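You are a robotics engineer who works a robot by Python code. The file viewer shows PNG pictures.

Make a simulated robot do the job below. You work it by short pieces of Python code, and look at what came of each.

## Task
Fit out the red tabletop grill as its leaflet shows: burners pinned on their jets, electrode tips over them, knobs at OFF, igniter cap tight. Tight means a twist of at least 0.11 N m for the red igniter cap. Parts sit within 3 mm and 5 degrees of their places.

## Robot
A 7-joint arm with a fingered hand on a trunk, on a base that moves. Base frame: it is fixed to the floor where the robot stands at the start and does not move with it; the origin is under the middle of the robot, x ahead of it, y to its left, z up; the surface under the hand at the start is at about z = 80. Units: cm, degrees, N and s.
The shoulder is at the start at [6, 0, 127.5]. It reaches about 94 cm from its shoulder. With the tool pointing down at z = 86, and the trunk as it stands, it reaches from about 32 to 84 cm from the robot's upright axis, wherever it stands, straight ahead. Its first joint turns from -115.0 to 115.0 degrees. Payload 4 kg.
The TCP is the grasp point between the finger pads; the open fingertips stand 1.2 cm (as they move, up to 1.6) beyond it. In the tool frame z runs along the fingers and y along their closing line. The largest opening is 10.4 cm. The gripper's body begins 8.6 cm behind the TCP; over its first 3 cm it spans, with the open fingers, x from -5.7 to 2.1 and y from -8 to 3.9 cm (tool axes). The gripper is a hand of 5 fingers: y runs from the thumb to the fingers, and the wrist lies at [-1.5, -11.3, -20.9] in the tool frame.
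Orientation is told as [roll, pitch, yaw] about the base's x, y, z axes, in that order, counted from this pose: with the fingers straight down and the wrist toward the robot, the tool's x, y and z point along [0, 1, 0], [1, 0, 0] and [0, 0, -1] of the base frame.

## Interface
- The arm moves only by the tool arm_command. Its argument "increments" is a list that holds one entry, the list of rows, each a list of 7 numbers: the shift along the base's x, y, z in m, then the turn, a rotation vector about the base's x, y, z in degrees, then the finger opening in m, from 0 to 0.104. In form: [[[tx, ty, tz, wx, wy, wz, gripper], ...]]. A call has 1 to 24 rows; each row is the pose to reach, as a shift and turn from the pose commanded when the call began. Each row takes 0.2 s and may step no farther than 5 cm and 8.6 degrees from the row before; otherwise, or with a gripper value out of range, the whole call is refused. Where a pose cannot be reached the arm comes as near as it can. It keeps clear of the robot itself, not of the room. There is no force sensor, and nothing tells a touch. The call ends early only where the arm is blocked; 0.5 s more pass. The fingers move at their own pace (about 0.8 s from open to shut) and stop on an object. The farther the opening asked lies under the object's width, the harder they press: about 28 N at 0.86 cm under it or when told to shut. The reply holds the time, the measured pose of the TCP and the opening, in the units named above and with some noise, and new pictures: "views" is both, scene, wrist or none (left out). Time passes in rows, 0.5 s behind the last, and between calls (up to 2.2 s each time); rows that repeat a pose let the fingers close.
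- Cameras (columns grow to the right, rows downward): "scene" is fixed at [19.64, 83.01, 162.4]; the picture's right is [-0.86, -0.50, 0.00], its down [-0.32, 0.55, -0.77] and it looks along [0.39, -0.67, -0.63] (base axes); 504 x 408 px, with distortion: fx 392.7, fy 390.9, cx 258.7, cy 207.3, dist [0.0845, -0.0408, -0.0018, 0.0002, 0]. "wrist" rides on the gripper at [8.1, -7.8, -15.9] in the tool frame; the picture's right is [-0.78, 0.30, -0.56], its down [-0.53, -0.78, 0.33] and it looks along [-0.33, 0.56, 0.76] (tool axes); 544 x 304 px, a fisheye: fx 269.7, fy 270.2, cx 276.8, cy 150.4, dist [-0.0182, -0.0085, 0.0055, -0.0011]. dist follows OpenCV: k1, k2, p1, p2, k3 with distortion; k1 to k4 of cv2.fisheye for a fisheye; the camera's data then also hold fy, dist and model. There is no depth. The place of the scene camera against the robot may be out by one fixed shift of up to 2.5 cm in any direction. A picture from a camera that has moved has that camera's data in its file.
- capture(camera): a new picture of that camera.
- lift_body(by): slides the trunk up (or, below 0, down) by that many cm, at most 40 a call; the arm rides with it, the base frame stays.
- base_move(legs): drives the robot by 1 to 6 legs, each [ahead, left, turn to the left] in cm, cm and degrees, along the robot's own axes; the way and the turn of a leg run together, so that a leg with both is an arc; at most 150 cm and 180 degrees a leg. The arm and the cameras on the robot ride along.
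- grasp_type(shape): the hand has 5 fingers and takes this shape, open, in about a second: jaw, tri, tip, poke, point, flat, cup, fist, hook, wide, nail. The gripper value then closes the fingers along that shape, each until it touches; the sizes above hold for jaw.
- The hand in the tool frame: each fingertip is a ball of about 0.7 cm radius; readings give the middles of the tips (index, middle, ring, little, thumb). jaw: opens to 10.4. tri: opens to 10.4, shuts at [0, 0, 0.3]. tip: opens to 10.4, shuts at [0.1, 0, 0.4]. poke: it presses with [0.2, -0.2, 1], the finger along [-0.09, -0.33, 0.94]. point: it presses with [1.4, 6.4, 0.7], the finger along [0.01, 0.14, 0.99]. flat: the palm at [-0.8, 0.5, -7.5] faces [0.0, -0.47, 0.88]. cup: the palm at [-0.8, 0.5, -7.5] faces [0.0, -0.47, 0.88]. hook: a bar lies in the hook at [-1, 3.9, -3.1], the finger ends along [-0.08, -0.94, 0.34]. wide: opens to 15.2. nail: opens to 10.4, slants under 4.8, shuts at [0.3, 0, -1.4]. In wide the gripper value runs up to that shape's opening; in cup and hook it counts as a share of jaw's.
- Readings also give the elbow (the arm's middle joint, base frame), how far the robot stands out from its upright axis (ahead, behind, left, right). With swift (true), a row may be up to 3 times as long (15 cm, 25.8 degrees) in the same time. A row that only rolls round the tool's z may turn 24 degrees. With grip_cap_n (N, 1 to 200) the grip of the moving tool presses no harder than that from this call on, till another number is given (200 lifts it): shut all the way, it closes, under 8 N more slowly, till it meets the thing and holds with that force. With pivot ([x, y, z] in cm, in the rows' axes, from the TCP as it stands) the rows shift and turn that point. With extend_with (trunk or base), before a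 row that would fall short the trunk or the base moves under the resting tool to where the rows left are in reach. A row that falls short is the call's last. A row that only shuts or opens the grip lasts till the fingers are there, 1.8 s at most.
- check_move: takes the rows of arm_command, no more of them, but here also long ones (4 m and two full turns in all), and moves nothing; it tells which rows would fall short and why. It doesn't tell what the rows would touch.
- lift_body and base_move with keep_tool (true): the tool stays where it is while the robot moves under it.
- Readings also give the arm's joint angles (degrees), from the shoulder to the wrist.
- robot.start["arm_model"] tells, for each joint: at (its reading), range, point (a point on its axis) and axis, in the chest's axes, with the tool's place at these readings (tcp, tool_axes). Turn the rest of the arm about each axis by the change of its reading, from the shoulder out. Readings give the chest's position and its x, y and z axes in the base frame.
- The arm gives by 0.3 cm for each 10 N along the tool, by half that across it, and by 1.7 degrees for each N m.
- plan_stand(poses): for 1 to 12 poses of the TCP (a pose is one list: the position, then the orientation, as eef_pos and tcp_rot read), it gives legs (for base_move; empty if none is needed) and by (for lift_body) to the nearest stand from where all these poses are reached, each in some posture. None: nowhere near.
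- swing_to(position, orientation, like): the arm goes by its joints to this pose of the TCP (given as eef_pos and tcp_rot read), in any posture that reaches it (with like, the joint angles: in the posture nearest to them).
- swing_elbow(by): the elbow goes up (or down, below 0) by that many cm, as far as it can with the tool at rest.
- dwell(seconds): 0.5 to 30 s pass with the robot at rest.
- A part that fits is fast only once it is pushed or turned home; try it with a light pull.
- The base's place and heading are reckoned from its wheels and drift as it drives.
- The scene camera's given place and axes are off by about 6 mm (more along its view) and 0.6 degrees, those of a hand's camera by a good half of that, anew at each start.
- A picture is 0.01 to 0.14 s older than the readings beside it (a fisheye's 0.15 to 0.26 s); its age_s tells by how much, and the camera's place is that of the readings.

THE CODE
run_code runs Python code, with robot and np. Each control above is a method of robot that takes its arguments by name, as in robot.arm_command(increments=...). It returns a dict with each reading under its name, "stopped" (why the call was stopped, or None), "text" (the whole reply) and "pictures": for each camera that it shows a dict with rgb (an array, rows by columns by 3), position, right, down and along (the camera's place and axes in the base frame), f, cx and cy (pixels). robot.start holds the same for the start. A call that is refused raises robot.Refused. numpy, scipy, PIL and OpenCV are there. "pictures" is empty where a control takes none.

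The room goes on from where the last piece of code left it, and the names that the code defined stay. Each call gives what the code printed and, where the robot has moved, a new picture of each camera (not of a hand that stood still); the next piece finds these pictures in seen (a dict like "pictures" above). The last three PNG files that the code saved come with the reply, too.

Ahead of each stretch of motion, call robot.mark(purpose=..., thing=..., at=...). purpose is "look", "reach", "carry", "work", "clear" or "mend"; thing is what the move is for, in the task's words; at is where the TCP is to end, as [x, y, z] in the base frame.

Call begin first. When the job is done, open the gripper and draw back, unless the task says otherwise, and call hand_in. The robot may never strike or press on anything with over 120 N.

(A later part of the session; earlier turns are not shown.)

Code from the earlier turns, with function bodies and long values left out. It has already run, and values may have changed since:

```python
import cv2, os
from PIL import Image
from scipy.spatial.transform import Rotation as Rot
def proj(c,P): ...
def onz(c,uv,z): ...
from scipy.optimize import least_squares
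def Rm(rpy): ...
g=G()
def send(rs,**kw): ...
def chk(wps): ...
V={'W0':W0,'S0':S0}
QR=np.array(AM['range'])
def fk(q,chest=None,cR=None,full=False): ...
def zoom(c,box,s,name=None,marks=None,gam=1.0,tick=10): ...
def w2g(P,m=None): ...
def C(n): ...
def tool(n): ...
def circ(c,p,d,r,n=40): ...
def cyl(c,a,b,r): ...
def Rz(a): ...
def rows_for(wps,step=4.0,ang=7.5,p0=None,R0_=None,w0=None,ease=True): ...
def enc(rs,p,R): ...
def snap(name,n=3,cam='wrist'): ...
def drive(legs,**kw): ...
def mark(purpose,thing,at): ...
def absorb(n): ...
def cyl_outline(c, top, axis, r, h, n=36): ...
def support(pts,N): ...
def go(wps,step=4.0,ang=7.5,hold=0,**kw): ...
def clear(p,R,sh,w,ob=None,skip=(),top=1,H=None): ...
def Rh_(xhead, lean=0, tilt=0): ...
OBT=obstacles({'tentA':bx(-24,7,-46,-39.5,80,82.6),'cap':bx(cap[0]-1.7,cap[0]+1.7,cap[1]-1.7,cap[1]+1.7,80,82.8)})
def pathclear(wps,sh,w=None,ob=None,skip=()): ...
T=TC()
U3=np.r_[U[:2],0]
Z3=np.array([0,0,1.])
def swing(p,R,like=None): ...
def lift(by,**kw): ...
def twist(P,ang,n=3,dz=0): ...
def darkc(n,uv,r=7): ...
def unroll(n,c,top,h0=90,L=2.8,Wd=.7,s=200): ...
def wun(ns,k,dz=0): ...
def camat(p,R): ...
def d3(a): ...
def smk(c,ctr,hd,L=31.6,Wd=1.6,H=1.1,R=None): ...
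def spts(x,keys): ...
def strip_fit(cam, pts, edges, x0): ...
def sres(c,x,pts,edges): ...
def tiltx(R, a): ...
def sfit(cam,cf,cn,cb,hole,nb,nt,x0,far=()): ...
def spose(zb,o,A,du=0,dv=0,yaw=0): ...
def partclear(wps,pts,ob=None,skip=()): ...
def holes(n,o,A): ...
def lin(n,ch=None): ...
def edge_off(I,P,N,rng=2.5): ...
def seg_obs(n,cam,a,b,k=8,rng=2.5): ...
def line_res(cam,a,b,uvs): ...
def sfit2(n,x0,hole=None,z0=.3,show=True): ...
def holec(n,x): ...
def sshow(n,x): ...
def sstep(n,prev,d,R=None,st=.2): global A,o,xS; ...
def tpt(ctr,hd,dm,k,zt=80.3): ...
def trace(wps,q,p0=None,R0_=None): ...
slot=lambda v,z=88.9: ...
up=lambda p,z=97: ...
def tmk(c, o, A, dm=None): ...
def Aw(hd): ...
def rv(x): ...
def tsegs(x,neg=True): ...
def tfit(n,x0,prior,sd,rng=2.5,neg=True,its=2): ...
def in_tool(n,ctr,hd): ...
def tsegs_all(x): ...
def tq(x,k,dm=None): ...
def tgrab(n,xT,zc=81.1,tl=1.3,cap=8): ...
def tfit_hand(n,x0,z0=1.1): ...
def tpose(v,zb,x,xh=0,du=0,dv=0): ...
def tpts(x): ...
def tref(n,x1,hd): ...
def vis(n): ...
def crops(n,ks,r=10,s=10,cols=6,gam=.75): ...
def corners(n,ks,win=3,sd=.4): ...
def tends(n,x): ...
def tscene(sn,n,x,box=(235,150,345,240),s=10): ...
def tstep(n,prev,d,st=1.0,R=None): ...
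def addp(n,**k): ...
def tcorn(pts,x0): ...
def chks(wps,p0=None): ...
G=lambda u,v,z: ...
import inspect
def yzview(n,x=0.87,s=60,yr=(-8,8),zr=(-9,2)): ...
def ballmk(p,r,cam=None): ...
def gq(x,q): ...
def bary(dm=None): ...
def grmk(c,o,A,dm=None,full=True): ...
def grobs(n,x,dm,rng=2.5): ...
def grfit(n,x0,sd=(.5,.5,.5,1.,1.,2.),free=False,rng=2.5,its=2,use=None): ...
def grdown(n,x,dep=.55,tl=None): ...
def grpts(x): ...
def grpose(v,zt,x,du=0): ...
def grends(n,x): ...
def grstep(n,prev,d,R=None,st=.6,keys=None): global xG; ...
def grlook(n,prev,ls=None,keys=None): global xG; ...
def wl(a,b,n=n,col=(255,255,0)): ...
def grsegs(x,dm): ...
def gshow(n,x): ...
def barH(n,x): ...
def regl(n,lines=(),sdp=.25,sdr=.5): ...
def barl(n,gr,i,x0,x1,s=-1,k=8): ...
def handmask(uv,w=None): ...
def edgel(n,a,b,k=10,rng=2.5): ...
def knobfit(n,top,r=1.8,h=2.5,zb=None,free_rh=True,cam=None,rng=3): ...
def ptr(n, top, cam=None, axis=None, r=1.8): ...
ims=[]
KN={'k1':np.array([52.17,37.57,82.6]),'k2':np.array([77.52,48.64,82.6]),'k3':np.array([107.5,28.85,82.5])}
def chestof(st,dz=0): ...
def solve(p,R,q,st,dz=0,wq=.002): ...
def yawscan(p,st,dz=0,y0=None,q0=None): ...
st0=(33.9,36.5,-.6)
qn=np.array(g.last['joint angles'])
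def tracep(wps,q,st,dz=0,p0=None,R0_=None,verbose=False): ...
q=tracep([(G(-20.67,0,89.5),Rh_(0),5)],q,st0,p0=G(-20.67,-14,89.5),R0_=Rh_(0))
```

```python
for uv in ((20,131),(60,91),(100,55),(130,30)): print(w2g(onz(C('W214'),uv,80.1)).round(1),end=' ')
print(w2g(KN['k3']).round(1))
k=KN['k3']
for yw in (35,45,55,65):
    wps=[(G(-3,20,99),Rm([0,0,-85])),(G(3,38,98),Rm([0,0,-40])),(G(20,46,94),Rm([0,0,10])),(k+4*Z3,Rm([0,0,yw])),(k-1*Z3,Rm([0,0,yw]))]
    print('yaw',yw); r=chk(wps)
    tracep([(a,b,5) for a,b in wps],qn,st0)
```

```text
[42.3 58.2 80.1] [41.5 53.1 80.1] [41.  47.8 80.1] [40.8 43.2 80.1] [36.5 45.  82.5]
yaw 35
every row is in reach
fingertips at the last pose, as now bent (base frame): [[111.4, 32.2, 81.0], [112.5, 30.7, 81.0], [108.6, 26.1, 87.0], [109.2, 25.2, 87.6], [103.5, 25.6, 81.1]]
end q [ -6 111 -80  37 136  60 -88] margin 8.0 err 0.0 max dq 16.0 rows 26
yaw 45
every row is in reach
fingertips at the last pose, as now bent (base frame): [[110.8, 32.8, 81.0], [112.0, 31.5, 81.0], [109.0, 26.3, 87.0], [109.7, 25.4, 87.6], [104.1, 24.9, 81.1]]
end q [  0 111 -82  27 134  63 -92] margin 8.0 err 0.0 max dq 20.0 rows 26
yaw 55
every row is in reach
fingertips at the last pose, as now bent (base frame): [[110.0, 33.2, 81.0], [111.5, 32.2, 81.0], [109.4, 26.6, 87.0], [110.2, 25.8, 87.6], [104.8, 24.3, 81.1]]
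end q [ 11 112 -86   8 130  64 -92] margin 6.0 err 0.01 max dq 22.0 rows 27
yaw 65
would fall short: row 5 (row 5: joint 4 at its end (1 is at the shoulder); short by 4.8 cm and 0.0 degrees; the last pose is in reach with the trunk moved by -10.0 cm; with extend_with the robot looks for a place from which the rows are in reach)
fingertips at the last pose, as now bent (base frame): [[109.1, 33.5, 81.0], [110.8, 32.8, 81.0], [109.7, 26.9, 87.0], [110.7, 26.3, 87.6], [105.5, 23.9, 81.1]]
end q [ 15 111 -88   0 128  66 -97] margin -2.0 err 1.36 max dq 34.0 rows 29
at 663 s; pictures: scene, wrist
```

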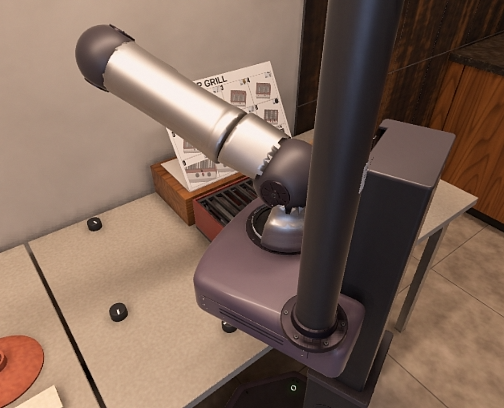

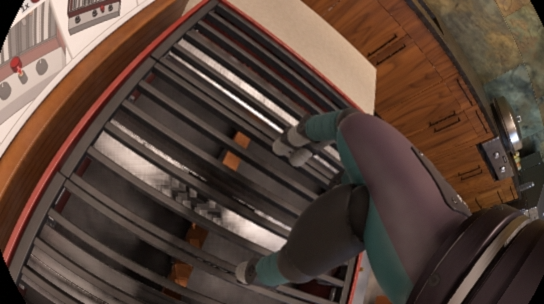

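```python
ims=[]
for n in ('W213','W214','W222','W244'):
    mk=[(proj(C(n),np.linspace(G(u,20,80.05),G(u,65,80.05),100)),col) for u,col in((40,(255,0,0)),(41,(255,255,0)),(42,(0,255,0)),(43,(0,255,255)))]
    im=zoom(V[n],(0,0,170,170),3.8,gam=1.2,tick=20,marks=mk); ims.append(im)
Image.fromarray(np.vstack([np.hstack(ims[:2]),np.hstack(ims[2:])])).save('a.png')
snap('S252',3,'scene'); n='S252'
mk=[(proj(C(n),np.linspace(G(u,-60,80.2),G(u,85,80.2),100)),col) for u,col in((40,(255,0,0)),(43,(0,255,255)))]+[circ(C(n),KN[k],Z3,2) for k in KN]
zoom(V[n],(0,100,330,340),4,'b.png',tick=20,marks=mk);
```

```text
at 663 s; pictures: a.png, b.png
```

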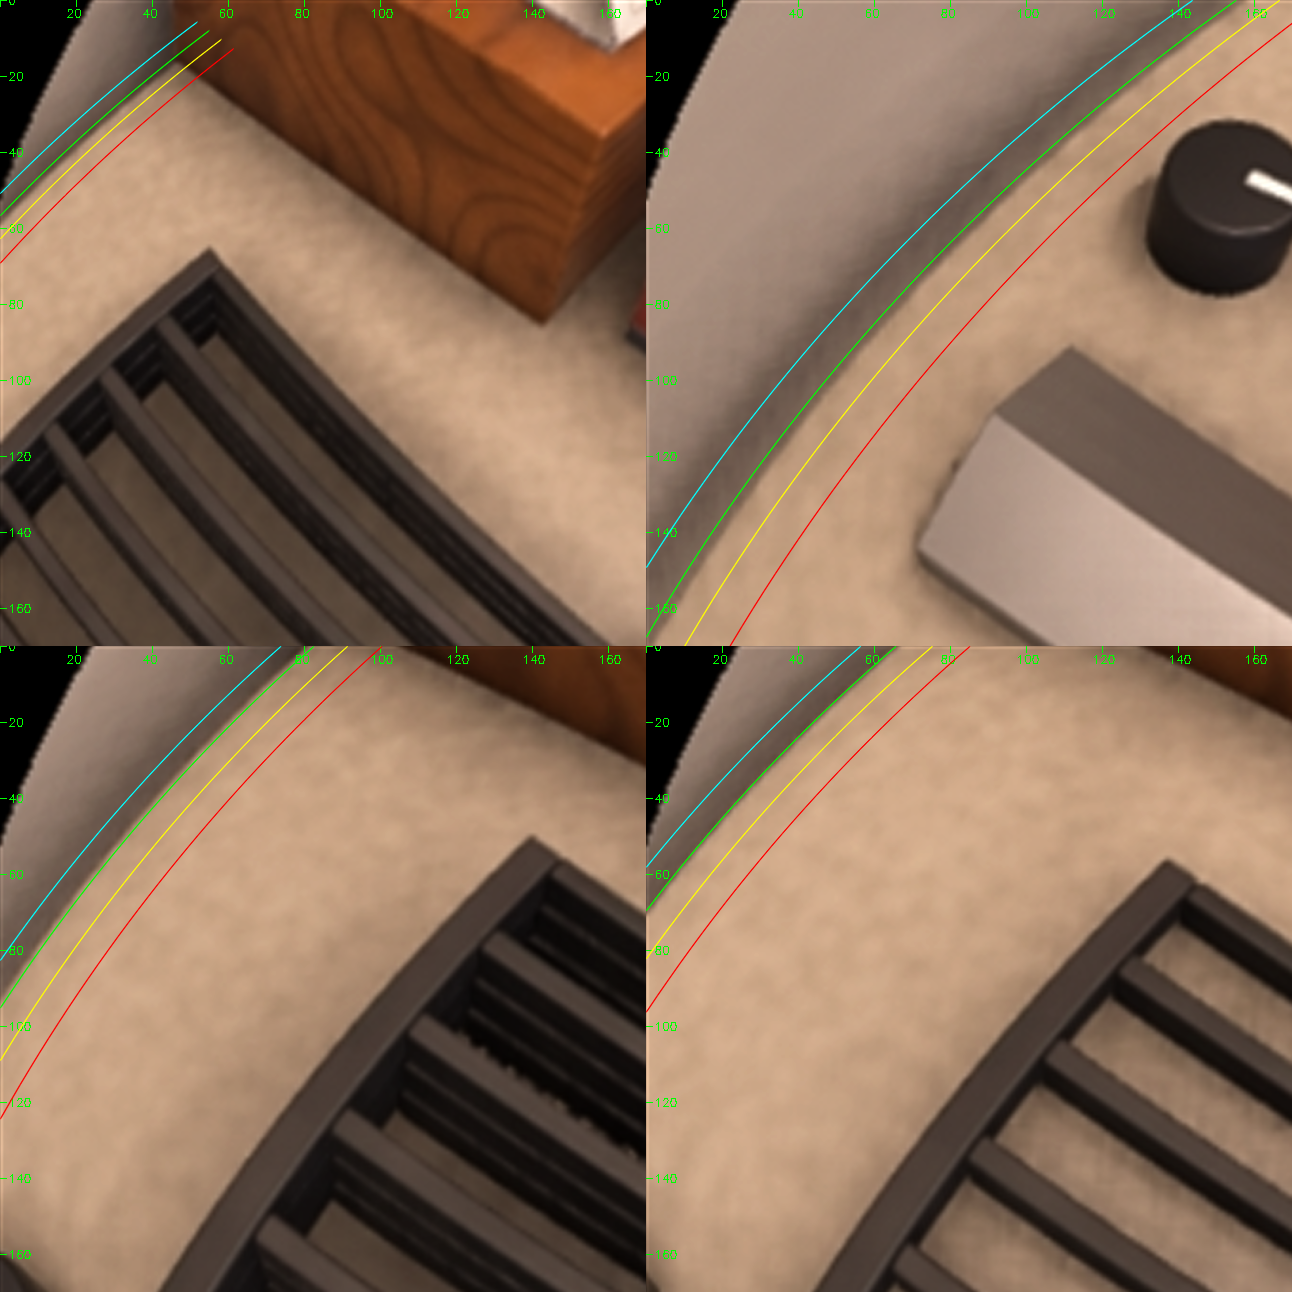

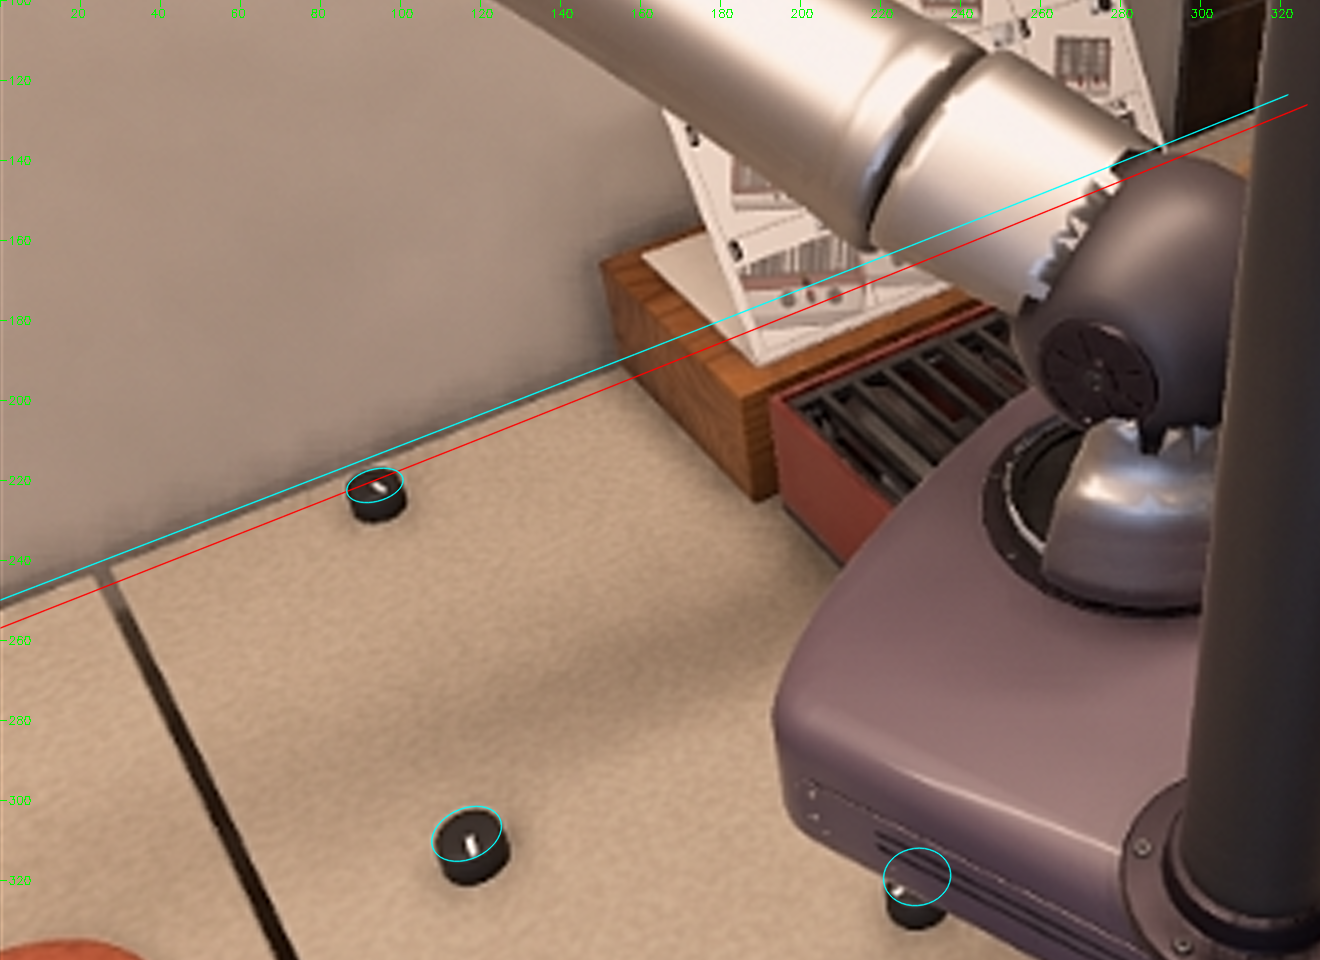

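```python
OBT['wall']=np.array([51.8,0,130,10,100,60]); OBT['block']=np.array([29.5,0,85.7,12,24,5.7])
k=KN['k3']; skipS=('stemR','stemM','stemL','panel')
for xh in (150,160,170,180,193):
    for ln in (0,10,15,20,25):
        R=Rh_(xh,ln); c1=clear(k-0.8*Z3,R,'tri',5.4,OBT,skip=('table',)); R2=Rh_(xh-192.5,ln)
        cs=[clear(G(-20.67,v,89.3),R2,'tri',5.0,OBT,skip=skipS) for v in(-14,0,14)]
        q,m,e=solve(k-0.8*Z3,R,np.array([0,111,-82,27,134,63,-92.]),st0)
        print(xh,ln,'pick',round(c1[0],1),c1[1:],'place',[(round(c[0],1),c[2]) for c in cs],q.round().astype(int),round(m),round(e,1))
```

```text
150 0 pick -0.6 ('little', 'wall') place [(np.float64(0.8), 'front'), (np.float64(0.8), 'front'), (np.float64(0.8), 'front')] [ -4 111 -81  34 135  61 -90] 29 0.0
150 10 pick 0.6 ('little', 'wall') place [(np.float64(0.3), 'front'), (np.float64(0.3), 'front'), (np.float64(0.3), 'front')] [ -13  111  -79   47  140   56 -100] 24 0.0
150 15 pick 1.0 ('little', 'wall') place [(np.float64(0.0), 'front'), (np.float64(0.0), 'front'), (np.float64(0.0), 'front')] [ -17  111  -76   51  142   53 -106] 22 0.0
150 20 pick 1.5 ('little', 'wall') place [(np.float64(-0.2), 'front'), (np.float64(-0.2), 'front'), (np.float64(-0.2), 'front')] [ -20  110  -74   55  144   49 -111] 20 0.0
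150 25 pick 1.9 ('little', 'wall') place [(np.float64(-0.5), 'front'), (np.float64(-0.5), 'front'), (np.float64(-0.5), 'front')] [ -23  111  -73   58  148   45 -117] 16 0.0
160 0 pick -0.7 ('little', 'wall') place [(np.float64(1.3), 'front'), (np.float64(1.0), 'tube'), (np.float64(1.3), 'front')] [  3 111 -83  23 133  65 -93] 21 0.0
160 10 pick 0.6 ('little', 'wall') place [(np.float64(0.8), 'front'), (np.float64(0.8), 'tube'), (np.float64(0.8), 'front')] [  -9  111  -81   41  139   62 -106] 25 0.0
160 15 pick 1.1 ('little', 'wall') place [(np.float64(0.5), 'front'), (np.float64(0.5), 'front'), (np.float64(0.5), 'front')] [ -12  111  -77   47  141   59 -113] 23 0.0
160 20 pick 1.6 ('little', 'wall') place [(np.float64(0.2), 'front'), (np.float64(0.2), 'front'), (np.float64(0.2), 'front')] [ -16  110  -74   52  144   56 -120] 20 0.0
160 25 pick 2.1 ('little', 'wall') place [(np.float64(-0.0), 'front'), (np.float64(-0.0), 'front'), (np.float64(-0.0), 'front')] [ -19  110  -72   56  147   52 -127] 17 0.0
170 0 pick -0.6 ('little', 'wall') place [(np.float64(1.3), 'tube'), (np.float64(0.8), 'tube'), (np.float64(2.0), 'front')] [ 15 111 -88   0 128  63 -91] -2 0.3
170 10 pick 0.8 ('little', 'wall') place [(np.float64(1.4), 'front'), (np.float64(0.6), 'tube'), (np.float64(1.4), 'front')] [  -3  111  -83   33  138   66 -111] 26 0.0
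170 15 pick 1.3 ('little', 'wall') place [(np.float64(1.1), 'front'), (np.float64(0.5), 'tube'), (np.float64(1.1), 'front')] [  -8  111  -80   41  140   64 -118] 24 0.0
170 20 pick 1.8 ('little', 'wall') place [(np.float64(0.7), 'front'), (np.float64(0.4), 'tube'), (np.float64(0.7), 'front')] [ -11  111  -76   47  142   62 -126] 22 0.0
170 25 pick 2.3 ('little', 'wall') place [(np.float64(0.4), 'front'), (np.float64(0.3), 'tube'), (np.float64(0.4), 'front')] [ -14  110  -72   52  145   59 -134] 19 0.0
180 0 pick -0.8 ('wrist', 'wall') place [(np.float64(1.1), 'tube'), (np.float64(0.7), 'tube'), (np.float64(2.7), 'front')] [ 15 111 -88   0 128  68 -99] -2 1.8
180 10 pick 1.1 ('little', 'wall') place [(np.float64(1.2), 'tube'), (np.float64(0.6), 'tube'), (np.float64(2.1), 'front')] [   4  111  -84   21  134   68 -114] 19 0.0
180 15 pick 1.5 ('little', 'wall') place [(np.float64(1.2), 'tube'), (np.float64(0.5), 'tube'), (np.float64(1.7), 'front')] [  -2  112  -83   32  139   68 -123] 25 0.0
180 20 pick 2.1 ('little', 'wall') place [(np.float64(1.3), 'tube'), (np.float64(0.5), 'tube'), (np.float64(1.3), 'front')] [  -7  111  -79   40  141   67 -131] 23 0.0
180 25 pick 2.6 ('little', 'wall') place [(np.float64(1.0), 'front'), (np.float64(0.4), 'tube'), (np.float64(1.0), 'front')] [ -10  111  -75   46  143   65 -139] 21 0.0
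193 0 pick -3.3 ('wrist', 'wall') place [(np.float64(1.0), 'tube'), (np.float64(0.8), 'tube'), (np.float64(2.8), 'front')] [  15  110  -89    0  127   74 -109] -2 3.7
193 10 pick 0.3 ('wrist', 'wall') place [(np.float64(1.0), 'tube'), (np.float64(0.8), 'tube'), (np.float64(2.2), 'front')] [  15  111  -89    0  130   69 -116] -2 1.0
193 15 pick 2.0 ('little', 'wall') place [(np.float64(0.9), 'tube'), (np.float64(0.8), 'tube'), (np.float64(1.8), 'front')] [  10  112  -85   11  132   70 -125] 9 0.0
193 20 pick 2.5 ('little', 'wall') place [(np.float64(0.9), 'tube'), (np.float64(0.8), 'tube'), (np.float64(1.4), 'front')] [   2  112  -84   26  139   72 -135] 24 0.0
193 25 pick 3.0 ('little', 'wall') place [(np.float64(0.9), 'tube'), (np.float64(0.8), 'tube'), (np.float64(1.0), 'front')] [  -2  112  -79   34  141   71 -143] 23 0.0
at 663 s; pictures: none, as the robot has not moved
```

```python
k=KN['k3']; Rk=Rh_(175,17); pk=k-0.85*Z3; pHv=pk+3.6*Z3-1.2*U3
wps=[(G(-3,18,99),Rh_(25),8,4.5),(G(0,36,98),Rh_(75),7,4.5),(G(15,45,94),Rh_(130,8),6,4.5),(G(29,45.5,89),Rh_(168,16),5.6,4.5),(pHv,Rk,5.6,3)]
pathclear(wps,'tri'); r=chk(wps+[(pk,Rk)]); q=tracep(wps+[(pk,Rk,5.6)],qn,st0,verbose=True)
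```

```text
min clear 2.81 ('little', 'wall') row 47 of 48
every row is in reach
fingertips at the last pose, as now bent (base frame): [[109.4, 33.4, 80.9], [111.0, 32.6, 81.5], [108.1, 27.6, 87.7], [108.8, 27.1, 88.6], [105.5, 23.9, 81.3]]
[-14  75 -60 131 114  22 -23] 21 0.0
[-24  76 -61 136 120  25 -27] 16 0.0
[-34  77 -61 140 124  27 -30] 12 0.0
[-43  75 -60 144 127  26 -30] 8 0.0
[-50  77 -60 145 130  28 -33] 7 0.0
[-55  79 -60 145 132  30 -36] 7 0.0
[-61  80 -60 145 134  32 -38] 7 0.0
[-65  81 -60 145 136  34 -41] 7 0.0
[-70  82 -60 144 137  36 -44] 8 0.0
[-73  84 -61 143 139  38 -47] 9 0.0
[-76  85 -62 142 139  41 -50] 10 0.0
[-75  90 -64 139 141  46 -55] 13 0.0
[-73  94 -66 136 142  51 -59] 16 0.0
[-71  98 -68 133 143  56 -63] 19 0.0
[-69 101 -70 130 145  59 -68] 19 0.0
[-66 102 -71 126 146  63 -74] 18 0.0
[-63 102 -72 122 146  65 -80] 18 0.0
[-59 102 -73 117 146  67 -87] 18 0.0
[-55 100 -73 112 145  68 -93] 19 0.0
[ -50  100  -72  107  145   69 -101] 19 0.0
[ -45   99  -71  102  144   70 -109] 20 0.0
[ -40   98  -70   96  142   71 -115] 22 0.0
[ -35   99  -70   90  141   72 -120] 23 0.0
[ -31  100  -71   83  140   73 -124] 24 0.0
[ -26  102  -73   75  139   74 -127] 25 0.0
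[ -22  103  -73   68  139   73 -128] 25 0.0
[ -17  105  -74   60  138   72 -127] 26 0.0
[ -12  106  -75   50  137   70 -127] 27 0.0
[  -9  109  -75   44  137   67 -126] 27 0.0
[  -7  110  -76   40  137   65 -125] 27 0.0
[  -6  110  -76   40  137   65 -125] 27 0.0
end q [  -6  110  -76   40  137   65 -125] margin 7.0 err 0.0 max dq 14.0 rows 31
at 663 s; pictures: scene, wrist
```

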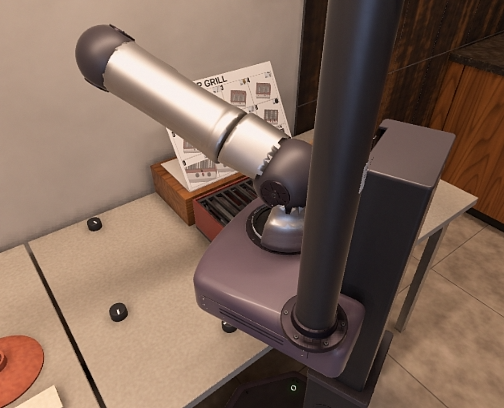

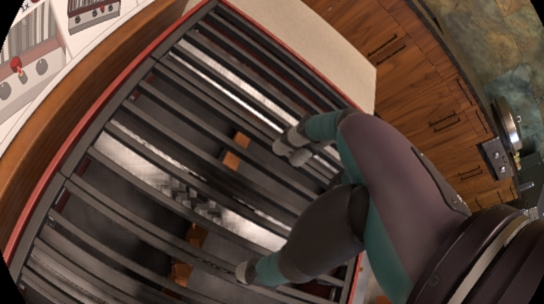

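```python
wps=[(G(2,18,99),Rh_(25),8,4.5),(G(7,35,97.5),Rh_(75),7,4.5),(G(17,44,93.5),Rh_(128,8),6,4.5),(G(29,45.3,88.5),Rh_(168,16),5.6,4.5),(pHv,Rk,5.6,3)]
pathclear(wps,'tri'); r=chk(wps)
mark('reach','knob',pk)
go(wps,ang=8.3,hold=1); n='W253'; snap(n,3); print(np.array(g.last['fingertips'])[[0,1,4]].tolist())
zoom(V[n],(0,0,544,304),2.5,'a.png',gam=.8,tick=50,marks=cyl(C(n),k,k-2.35*Z3,1.98));
```

```text
min clear 2.81 ('little', 'wall') row 48 of 49
every row is in reach
fingertips at the last pose, as now bent (base frame): [[108.3, 33.9, 84.5], [109.9, 33.1, 85.1], [107.0, 28.1, 91.3], [107.7, 27.6, 92.2], [104.4, 24.3, 84.9]]
t 666.7 pos [81.8  32.39 95.69] rot [ -3.7  -0.7 -14.3] w 6.69 | cmd [81.82 32.51 95.79] [ -3.4  -0.9 -14.1] | q [-59.1, 94.1, -69.0, 123.6, 140.6, 53.4, -70.3] 
t 669.7 pos [106.42  29.54  85.09] rot [-17.    0.1  62.9] w 5.58 | cmd [106.39  29.3   85.25] [-17.    0.   63.2] | q [-11.8, 107.9, -79.2, 49.7, 140.1, 70.5, -124.6] 
[[0.91, 3.49, 0.44], [-0.79, 3.5, 0.43], [0.06, -3.63, 0.32]]
at 670 s; pictures: scene, wrist, a.png
```

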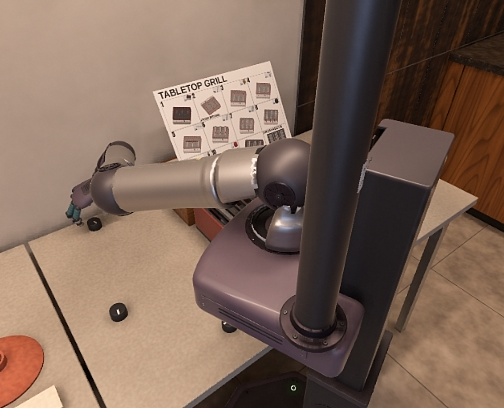

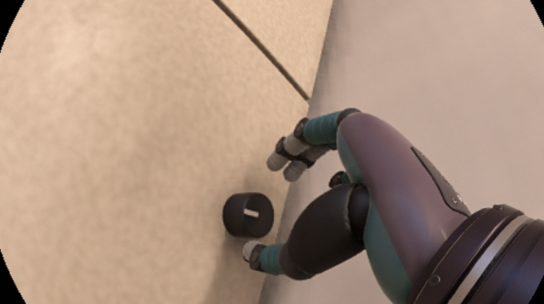

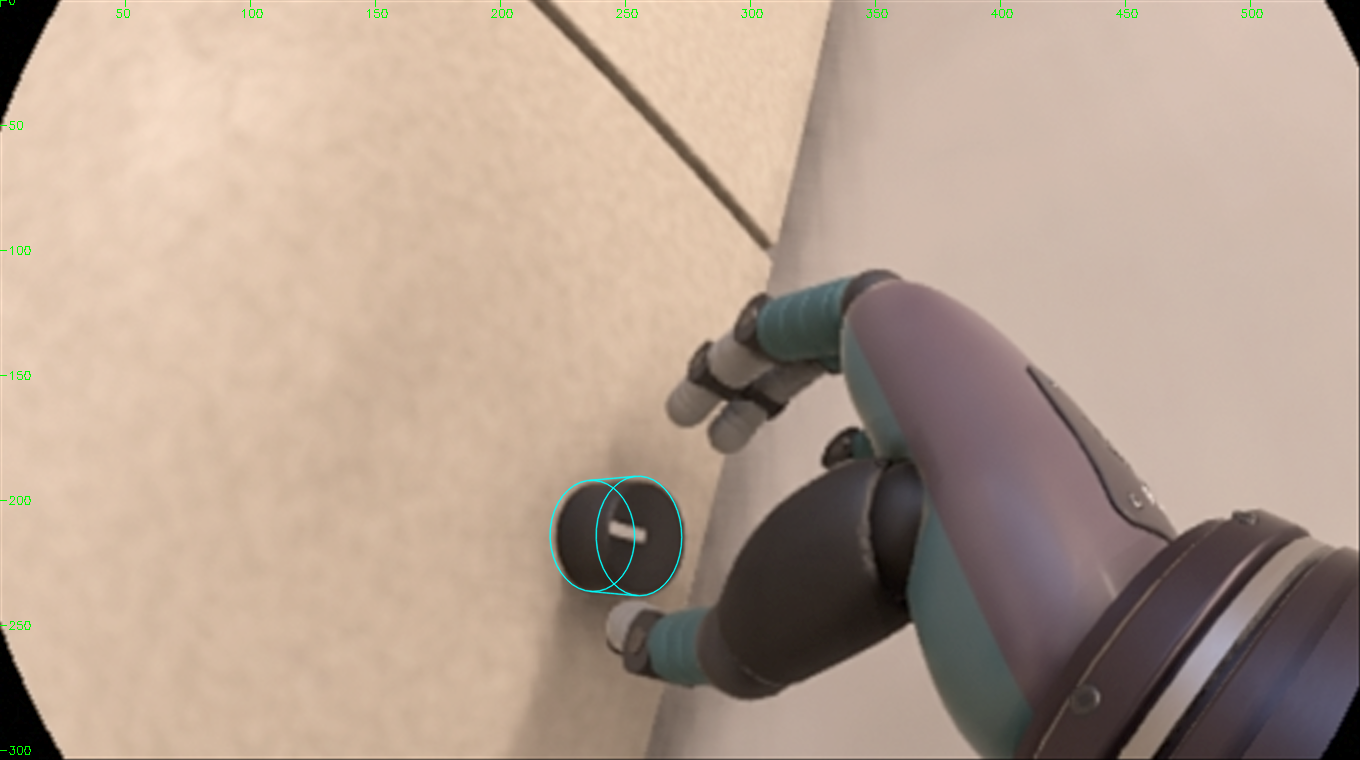

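```python
KR,KH=1.98,2.35
def kfit(n,top,axis,cam=None,r=None,h=None,sd=(1,1,1,1e-4,1e-4),mask=None,rng=2.5,frh=1e-4,show='a.png'):
    c=cam or C(n); img=lin(n); r=r or KR; h=h or KH; top=np.array(top,float); axis=np.array(axis,float)
    e1=np.cross([0,1,0],axis); e1/=np.linalg.norm(e1); e2=np.cross(axis,e1); x=np.zeros(7); S=np.r_[sd,frh,frh]
    def pose(x):
        a=axis+e1*x[3]+e2*x[4]; return top+x[:3],a/np.linalg.norm(a),r+x[5],h+x[6]
    for it in range(5):
        pts=cyl_outline(c,*pose(x)); hull=cv2.convexHull(pts.astype(np.float32))[:,0].astype(float)
        hull=np.vstack([hull,hull[:1]]); s=np.r_[0,np.cumsum(np.linalg.norm(np.diff(hull,axis=0),axis=1))]; t=np.linspace(0,s[-1],70,endpoint=False)
        Pp=np.stack([np.interp(t,s,hull[:,0]),np.interp(t,s,hull[:,1])],1); tg=np.roll(Pp,-1,0)-np.roll(Pp,1,0); N=np.stack([tg[:,1],-tg[:,0]],1); N/=np.linalg.norm(N,axis=1)[:,None]; N*=np.sign(((Pp-Pp.mean(0))*N).sum(1))[:,None]
        if mask is not None: kk=mask(Pp); Pp,N=Pp[kk],N[kk]
        off,Gm=edge_off(img,Pp,N,rng if it<3 else 1.8); ok=~np.isnan(off); E=(Pp+off[:,None]*N)[ok]; N=N[ok]
        rr=least_squares(lambda x:np.r_[(support(cyl_outline(c,*pose(x)),N)-(E*N).sum(1))/.4,x/S],x,loss='soft_l1',x_scale=np.minimum(S,1)); x=rr.x
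    t_,a_,r_,h_=pose(x); u=proj(c,t_+a_*h_/2); print(n,'top',t_.round(2),'axis',a_.round(3),'r,h',round(r_,2),round(h_,2),'rms',(np.sqrt((rr.fun**2).mean())*.4).round(2),len(E))
    if show: zoom(V[n],(u[0]-60,u[1]-55,u[0]+60,u[1]+55),8,show,gam=.6,marks=cyl(c,t_,t_+a_*h_,r_)+[(q_,(255,0,0)) for q_ in E])
    return t_,a_
top,_=kfit(n,k+[0.2,0,-.1],-Z3,rng=3); print(ptr(n,top+.08*Z3,r=KR)); p,R=tool(n); print(R.T@(top-p))
```

```text
W253 top [107.71  28.78  82.47] axis [ 0. -0. -1.] r,h 1.98 2.35 rms 0.24 66
(np.float64(170.3), np.float64(168.7), np.float64(0.92))
[-0.61   0.032  3.068]
at 670 s; pictures: a.png
```

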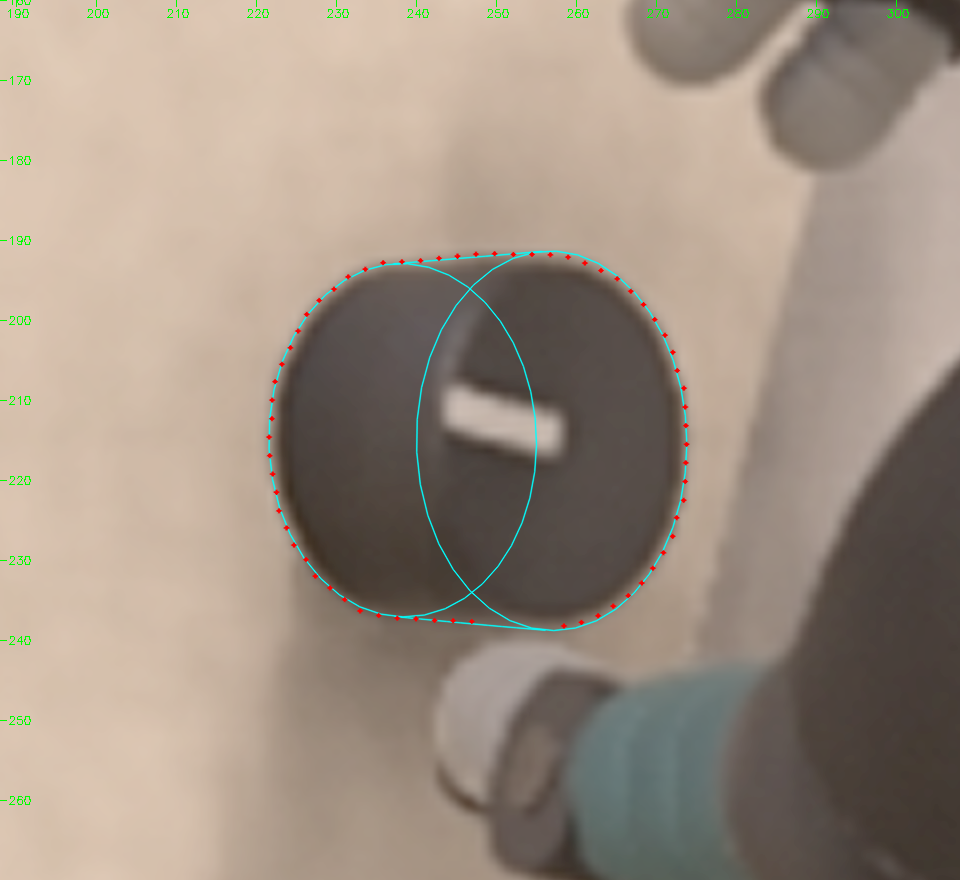

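```python
def ktool(n,top,axis=-Z3):
    p,R=tool(n); return R.T@(top-p),R.T@axis
def kdown(n,top,dep=1.15,y0=0.0):
    p,R=tool(n); c=top-dep*Z3; t=c-R@np.array([0.02,y0,.37]); return g.p+(t-p)
pg=kdown('W253',top); print(pg)
go([(pg+1.9*Z3-.15*U3,None,None,1.8),(pg,None,None,.8)],hold=1); n='W254'; snap(n,2); print(np.array(g.last['fingertips'])[[0,1,4]].tolist())
def fmask(n,marg=2.5):
    ft=np.array(V[n]['rd']['fingertips']); cs=[]
    for i in(0,1,4):
        t=ft[i]; up_=np.array([0,.9,-1.3]) if i<4 else np.array([0,-.5,-1.5])
        for s,r in((0,.72),(.5,.76),(1,.8),(1.6,.9)):
            q=t+s*up_; cs.append((proj(T,q),np.linalg.norm(ballmk(q,r)[0]-proj(T,q))+marg))
    return lambda P:np.all([np.linalg.norm(P-c,axis=1)>r for c,r in cs],0)&~np.array([cv2.pointPolygonTest(np.array([(272,246),(290,208),(322,186),(400,186),(400,304),(272,304)],np.float32),(float(a),float(b)),True)>-3 for a,b in P])
top2,_=kfit(n,top,-Z3,mask=fmask(n)); print(ptr(n,top2+.08*Z3,r=KR)); p,R=tool(n); print('axis point at tip level',R.T@(top2-1.15*Z3-p))
```

```text
[107.643  28.686  81.707]
t 672.0 pos [107.59  28.69  81.76] rot [-17.1   0.1  62.8] w 5.58 | cmd [107.64  28.69  81.71] [-17.    0.   63.2] | q [-6.2, 110.6, -78.5, 39.1, 139.0, 64.8, -123.6] 
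[[0.91, 3.49, 0.44], [-0.79, 3.5, 0.43], [0.06, -3.63, 0.32]]
W254 top [107.56  28.96  82.46] axis [ 0.  0. -1.] r,h 1.98 2.35 rms 0.47 46
(np.float64(170.0), np.float64(169.4), np.float64(1.01))
axis point at tip level [0.177 0.188 0.372]
at 672 s; pictures: scene, wrist, a.png
```

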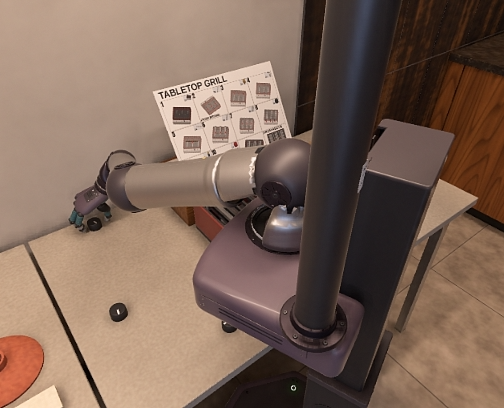

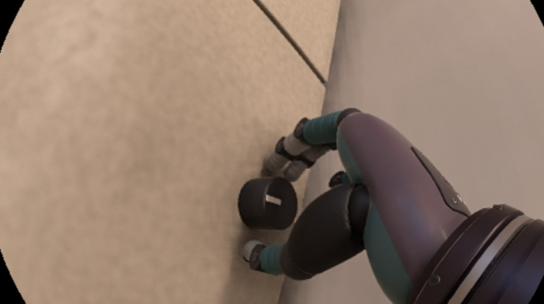

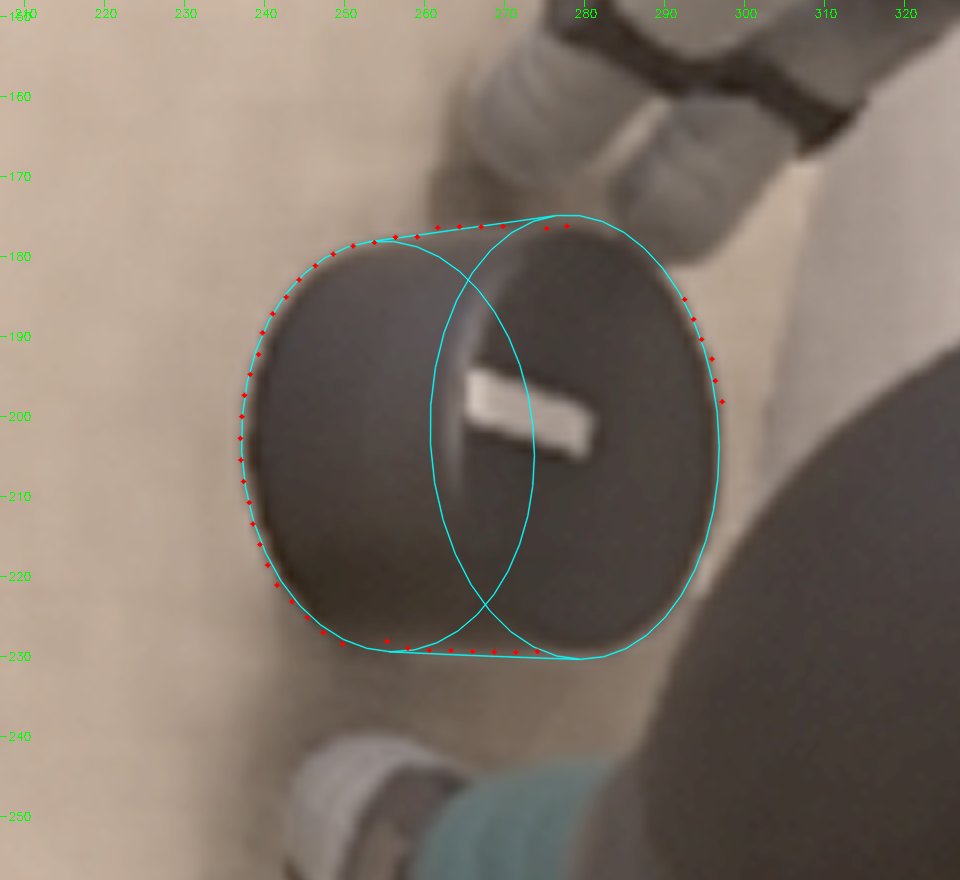

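```python
go([(g.p+g.R@np.array([.1,.1,0]),None,0)],hold=3,grip_cap_n=15); print(np.array(g.last['fingertips'])[[0,1,4]].tolist())
mark('carry','knob',G(-20.67,-14,89.2))
go([(g.p+1.2*Z3-.2*U3,None,None,.8),(g.p+5*Z3-4*U3,None,None,2.5)],hold=1); n='W255'; snap(n,3); print(np.array(g.last['fingertips'])[[0,1,4]].tolist())
t0,a0=ktool('W254',top2); t0=t0-[.1,.1,0]
tK,aK=kfit(n,t0,a0,cam=T,sd=(.3,.3,.3,.1,.1),mask=fmask(n)); print(np.degrees(np.arccos(aK@a0)),a0)
```

```text
t 674.5 pos [107.5   28.75  81.75] rot [-17.    0.2  62.8] w 3.12 | cmd [107.6   28.82  81.68] [-17.    0.   63.2] | q [-6.7, 110.5, -78.4, 39.7, 139.1, 64.9, -123.7] 
[[0.99, 2.12, 0.4], [-0.78, 2.32, 0.42], [0.04, -2.33, 0.27]]
t 676.2 pos [103.75  30.27  86.6 ] rot [-17.1   0.2  62.7] w 3.1 | cmd [103.89  30.31  86.68] [-17.    0.   63.2] | q [-17.8, 106.3, -77.4, 60.8, 140.8, 74.6, -128.0] 
[[0.99, 2.12, 0.4], [-0.78, 2.21, 0.38], [0.0, -2.37, 0.26]]
W255 top [-0.32 -0.08 -0.9 ] axis [ 0.213 -0.009  0.977] r,h 1.98 2.35 rms 0.13 25
4.8456216028085235 [0.295 0.    0.956]
at 676 s; pictures: scene, wrist, a.png
```

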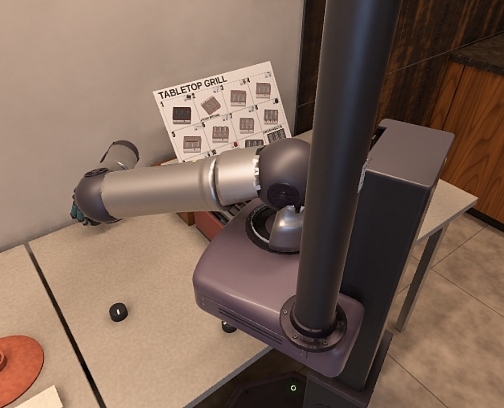

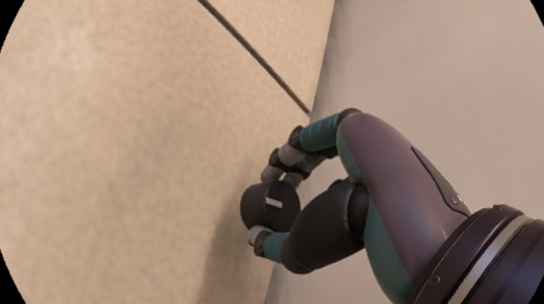

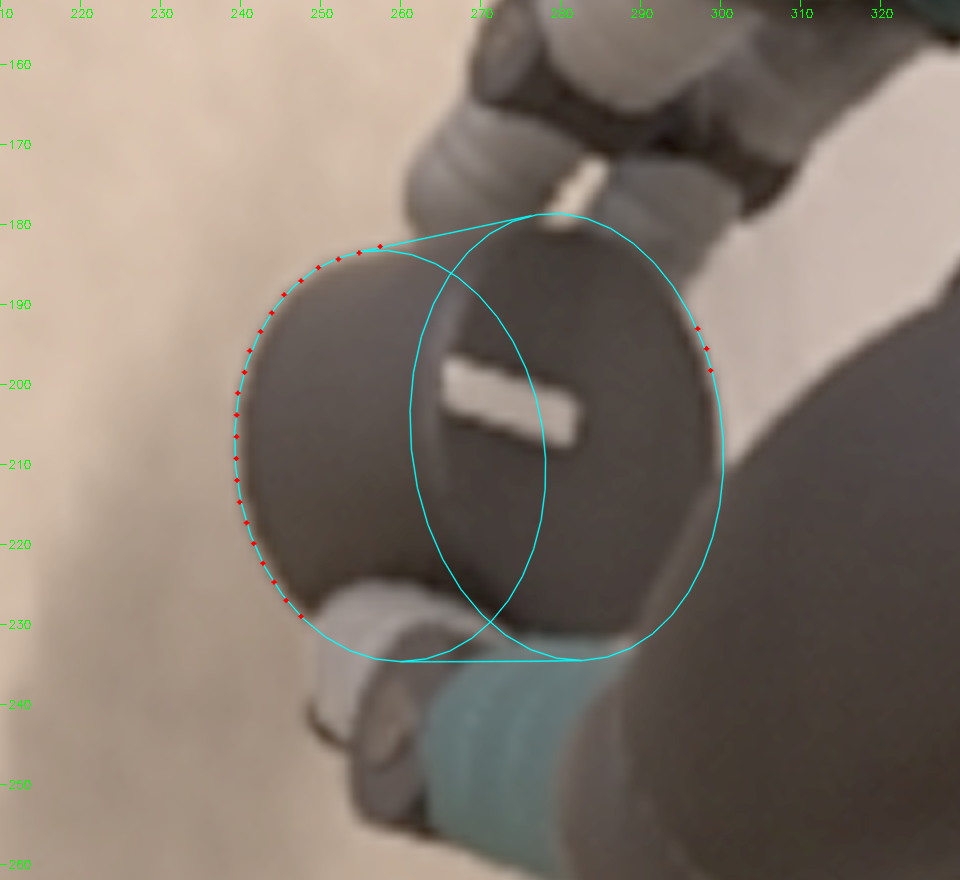

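```python
PTR=np.array([0.1,1.85,0.2,0.05])  # from, to, half width, height over the top
def kframe(axis,pd):
    z=np.array(axis,float); z/=np.linalg.norm(z); x=pd-z*(pd@z); x/=np.linalg.norm(x); return np.c_[x,np.cross(z,x),z]
def psegs(t,A,P=None):
    a0,a1,hw,hz=PTR if P is None else P; q=lambda x,y:t+A@np.array([x,y,-hz])
    return [(q(a0+.25,hw),q(a1-.25,hw),8),(q(a0+.25,-hw),q(a1-.25,-hw),8),(q(a0,-hw*.4),q(a0,hw*.4),3),(q(a1,-hw*.4),q(a1,hw*.4),3)]
def koutl(n,c,t,A,mask,rng=1.8,r=None,h=None):
    pts=cyl_outline(c,t,A[:,2],r or KR,h or KH); hull=cv2.convexHull(pts.astype(np.float32))[:,0].astype(float)
    hull=np.vstack([hull,hull[:1]]); s=np.r_[0,np.cumsum(np.linalg.norm(np.diff(hull,axis=0),axis=1))]; tt=np.linspace(0,s[-1],90,endpoint=False)
    Pp=np.stack([np.interp(tt,s,hull[:,0]),np.interp(tt,s,hull[:,1])],1); tg=np.roll(Pp,-1,0)-np.roll(Pp,1,0); N=np.stack([tg[:,1],-tg[:,0]],1); N/=np.linalg.norm(N,axis=1)[:,None]; N*=np.sign(((Pp-Pp.mean(0))*N).sum(1))[:,None]
    if mask is not None: kk=mask(Pp); Pp,N=Pp[kk],N[kk]
    off,Gm=edge_off(lin(n),Pp,N,rng); ok=~np.isnan(off); return (Pp+off[:,None]*N)[ok],N[ok]
def kfull(n,t,A,cam=None,mask=None,sd=(.3,.3,.3,6,6,10),freeP=False,tips=False,show='a.png',rng=2.2):
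    c=cam or C(n); x=np.zeros(6); P=PTR.copy(); S=np.array(sd,float)
    def pose(x):
        A2=A@rv(x[3:6]); return t+A[:,2]*KH/2+x[:3]-A2[:,2]*KH/2,A2
    ft=np.array(V[n]['rd']['fingertips'])[[0,1,4]]
    for it in range(4):
        t_,A_=pose(x); E,N=koutl(n,c,t_,A_,mask,rng if it<2 else 1.6); ob=[seg_obs(n,c,a,b,k_,rng if it<2 else 1.6) for a,b,k_ in psegs(t_,A_,P)]
        def f(y):
            t_,A_=pose(y[:6]); r=[(support(cyl_outline(c,t_,A_[:,2],KR,KH),N)-(E*N).sum(1))/.4]+[line_res(c,a,b,u)/.25 for (a,b,k_),u in zip(psegs(t_,A_,y[6:]),ob)]+[y[:6]/S,(y[6:]-PTR)/(.2 if freeP else 1e-4)]
            if tips:
                d=(ft-t_)@A_; rr=np.hypot(d[:,0],d[:,1]); r.append((rr-rr.mean())/.07)
            return np.concatenate(r)
        rr=least_squares(f,np.r_[x,P],loss='soft_l1',x_scale=np.r_[np.minimum(S,1),[.2 if freeP else 1e-4]*4]); x=rr.x[:6]; P=rr.x[6:]
    t_,A_=pose(x); print(n,'top',t_.round(2),'bot',(t_+A_[:,2]*KH).round(2),'axis',A_[:,2].round(3),'dx',x.round(2),'P',P.round(2),'rms',np.sqrt((rr.fun**2).mean()).round(2),len(E))
    if show:
        u=proj(c,t_+A_[:,2]*KH/2); zoom(V[n],(u[0]-60,u[1]-55,u[0]+60,u[1]+55),8,show,gam=.6,marks=cyl(c,t_,t_+A_[:,2]*KH,KR)+[proj(c,np.array([a,b])) for a,b,k_ in psegs(t_,A_,P)]+[(q_,(255,0,0)) for q_ in np.vstack([E]+ob)])
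    return t_,A_,P
Ps=[]
for n,tp,mk in (('W253',top,None),('W254',top2,fmask('W254'))):
    t_,A_,P=kfull(n,tp,kframe(-Z3,d3(170)),mask=mk,sd=(.3,.3,.3,1e-3,1e-3,10),freeP=True); Ps.append(P); print(np.degrees(np.arctan2(A_[1,0],A_[0,0])))
```

```text
W253 top [107.71  28.78  82.47] bot [107.71  28.78  80.12] axis [ 0.  0. -1.] dx [-0.  -0.   0.  -0.   0.  -0.1] P [0.24 1.77 0.17 0.18] rms 0.6 84
170.10414439487917
W254 top [107.54  28.96  82.48] bot [107.54  28.96  80.13] axis [ 0.  0. -1.] dx [-0.02 -0.    0.02 -0.   -0.    0.24] P [0.14 1.85 0.17 0.09] rms 0.9 57
169.76087009927846
at 676 s; pictures: a.png
```

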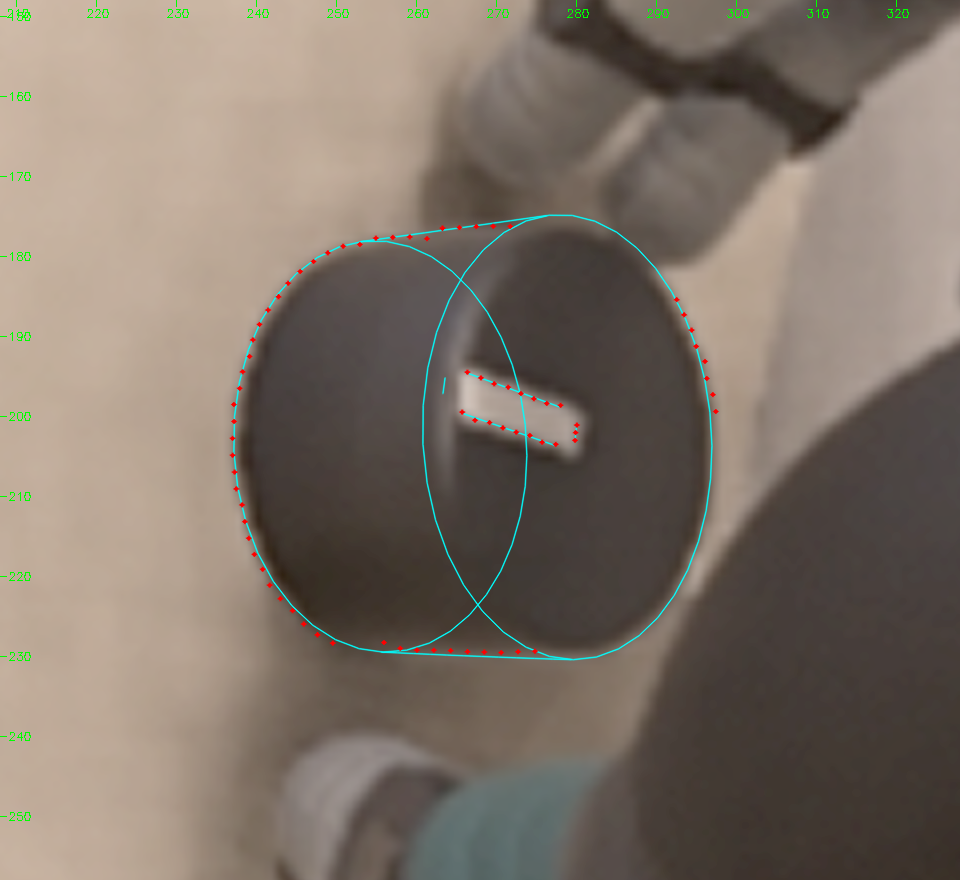

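```python
PTR=np.array([0.2,1.75,0.17,0.13]); D=[]
for n,tp,hd,mk in (('W253',top,170,None),('W254',top2,170,fmask('W254')),('W214',np.array([107.55,29,82.47]),170.4,None),('W216',np.array([107.48,28.72,82.47]),171,None),('W13',np.array([77.54,48.64,82.55]),148.5,None),('W19',np.array([77.51,48.64,82.55]),148.3,None)):
    t_,A_,P=kfull(n,tp,kframe(-Z3,d3(hd)),mask=mk,sd=(.3,.3,.3,1e-3,1e-3,10),freeP=True,show=None); D.append((n,t_,A_,[seg_obs(n,C(n),a,b,k_,1.6) for a,b,k_ in psegs(t_,A_,P)]))
r=least_squares(lambda P:np.concatenate([line_res(C(n),a,b,u) for n,t_,A_,ob in D for (a,b,k_),u in zip(psegs(t_,A_,P),ob)]),PTR,loss='soft_l1'); print(r.x,np.sqrt((r.fun**2).mean())); PTR=r.x
# reference: free tilt on the view before closing
p,R=tool('W254'); tref_,Aref=R.T@(D[1][1]-p),R.T@D[1][2]
kfull('W254',tref_,Aref,cam=T,mask=fmask('W254',.5),show=None)
tK,AK,_=kfull('W255',tK,kframe(aK,Aref[:,0]),cam=T,mask=fmask('W255',.5),tips=True)
```

```text
W253 top [107.71  28.78  82.47] bot [107.71  28.78  80.12] axis [ 0.  0. -1.] dx [-0.   -0.    0.   -0.    0.   -0.18] P [0.25 1.77 0.17 0.19] rms 0.59 84
W254 top [107.54  28.96  82.48] bot [107.54  28.96  80.13] axis [ 0.  0. -1.] dx [-0.02 -0.    0.02 -0.   -0.   -0.5 ] P [0.19 1.69 0.17 0.13] rms 0.88 57
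W214 top [107.55  28.88  82.32] bot [107.55  28.88  79.97] axis [ 0. -0. -1.] dx [-0.   -0.12 -0.15  0.   -0.    0.67] P [0.3  1.74 0.19 0.26] rms 0.51 90
W216 top [107.48  28.76  82.5 ] bot [107.48  28.76  80.15] axis [ 0. -0. -1.] dx [ 0.    0.04  0.03  0.   -0.   -0.79] P [0.29 1.74 0.18 0.22] rms 0.56 90
W13 top [77.5  48.65 82.6 ] bot [77.5  48.65 80.25] axis [ 0. -0. -1.] dx [-0.04  0.01  0.05  0.   -0.    0.44] P [0.28 1.74 0.18 0.18] rms 0.5 90
W19 top [77.57 48.64 82.44] bot [77.57 48.64 80.09] axis [ 0.  0. -1.] dx [ 0.06  0.   -0.11 -0.    0.    0.11] P [0.29 1.79 0.19 0.27] rms 0.59 90
[0.287 1.764 0.177 0.219] 0.24989692262649582
W254 top [-0.15  0.17 -0.74] bot [0.52 0.18 1.51] axis [0.288 0.003 0.958] dx [-0.01 -0.    0.01 -0.03 -0.45 -0.69] P [0.29 1.76 0.18 0.22] rms 0.93 59
W255 top [-0.3  -0.04 -0.89] bot [ 0.16 -0.1   1.42] axis [ 0.194 -0.025  0.981] dx [ 0.    0.03  0.02  1.24 -0.82  0.82] P [0.29 1.76 0.18 0.22] rms 0.46 35
at 676 s; pictures: a.png
```

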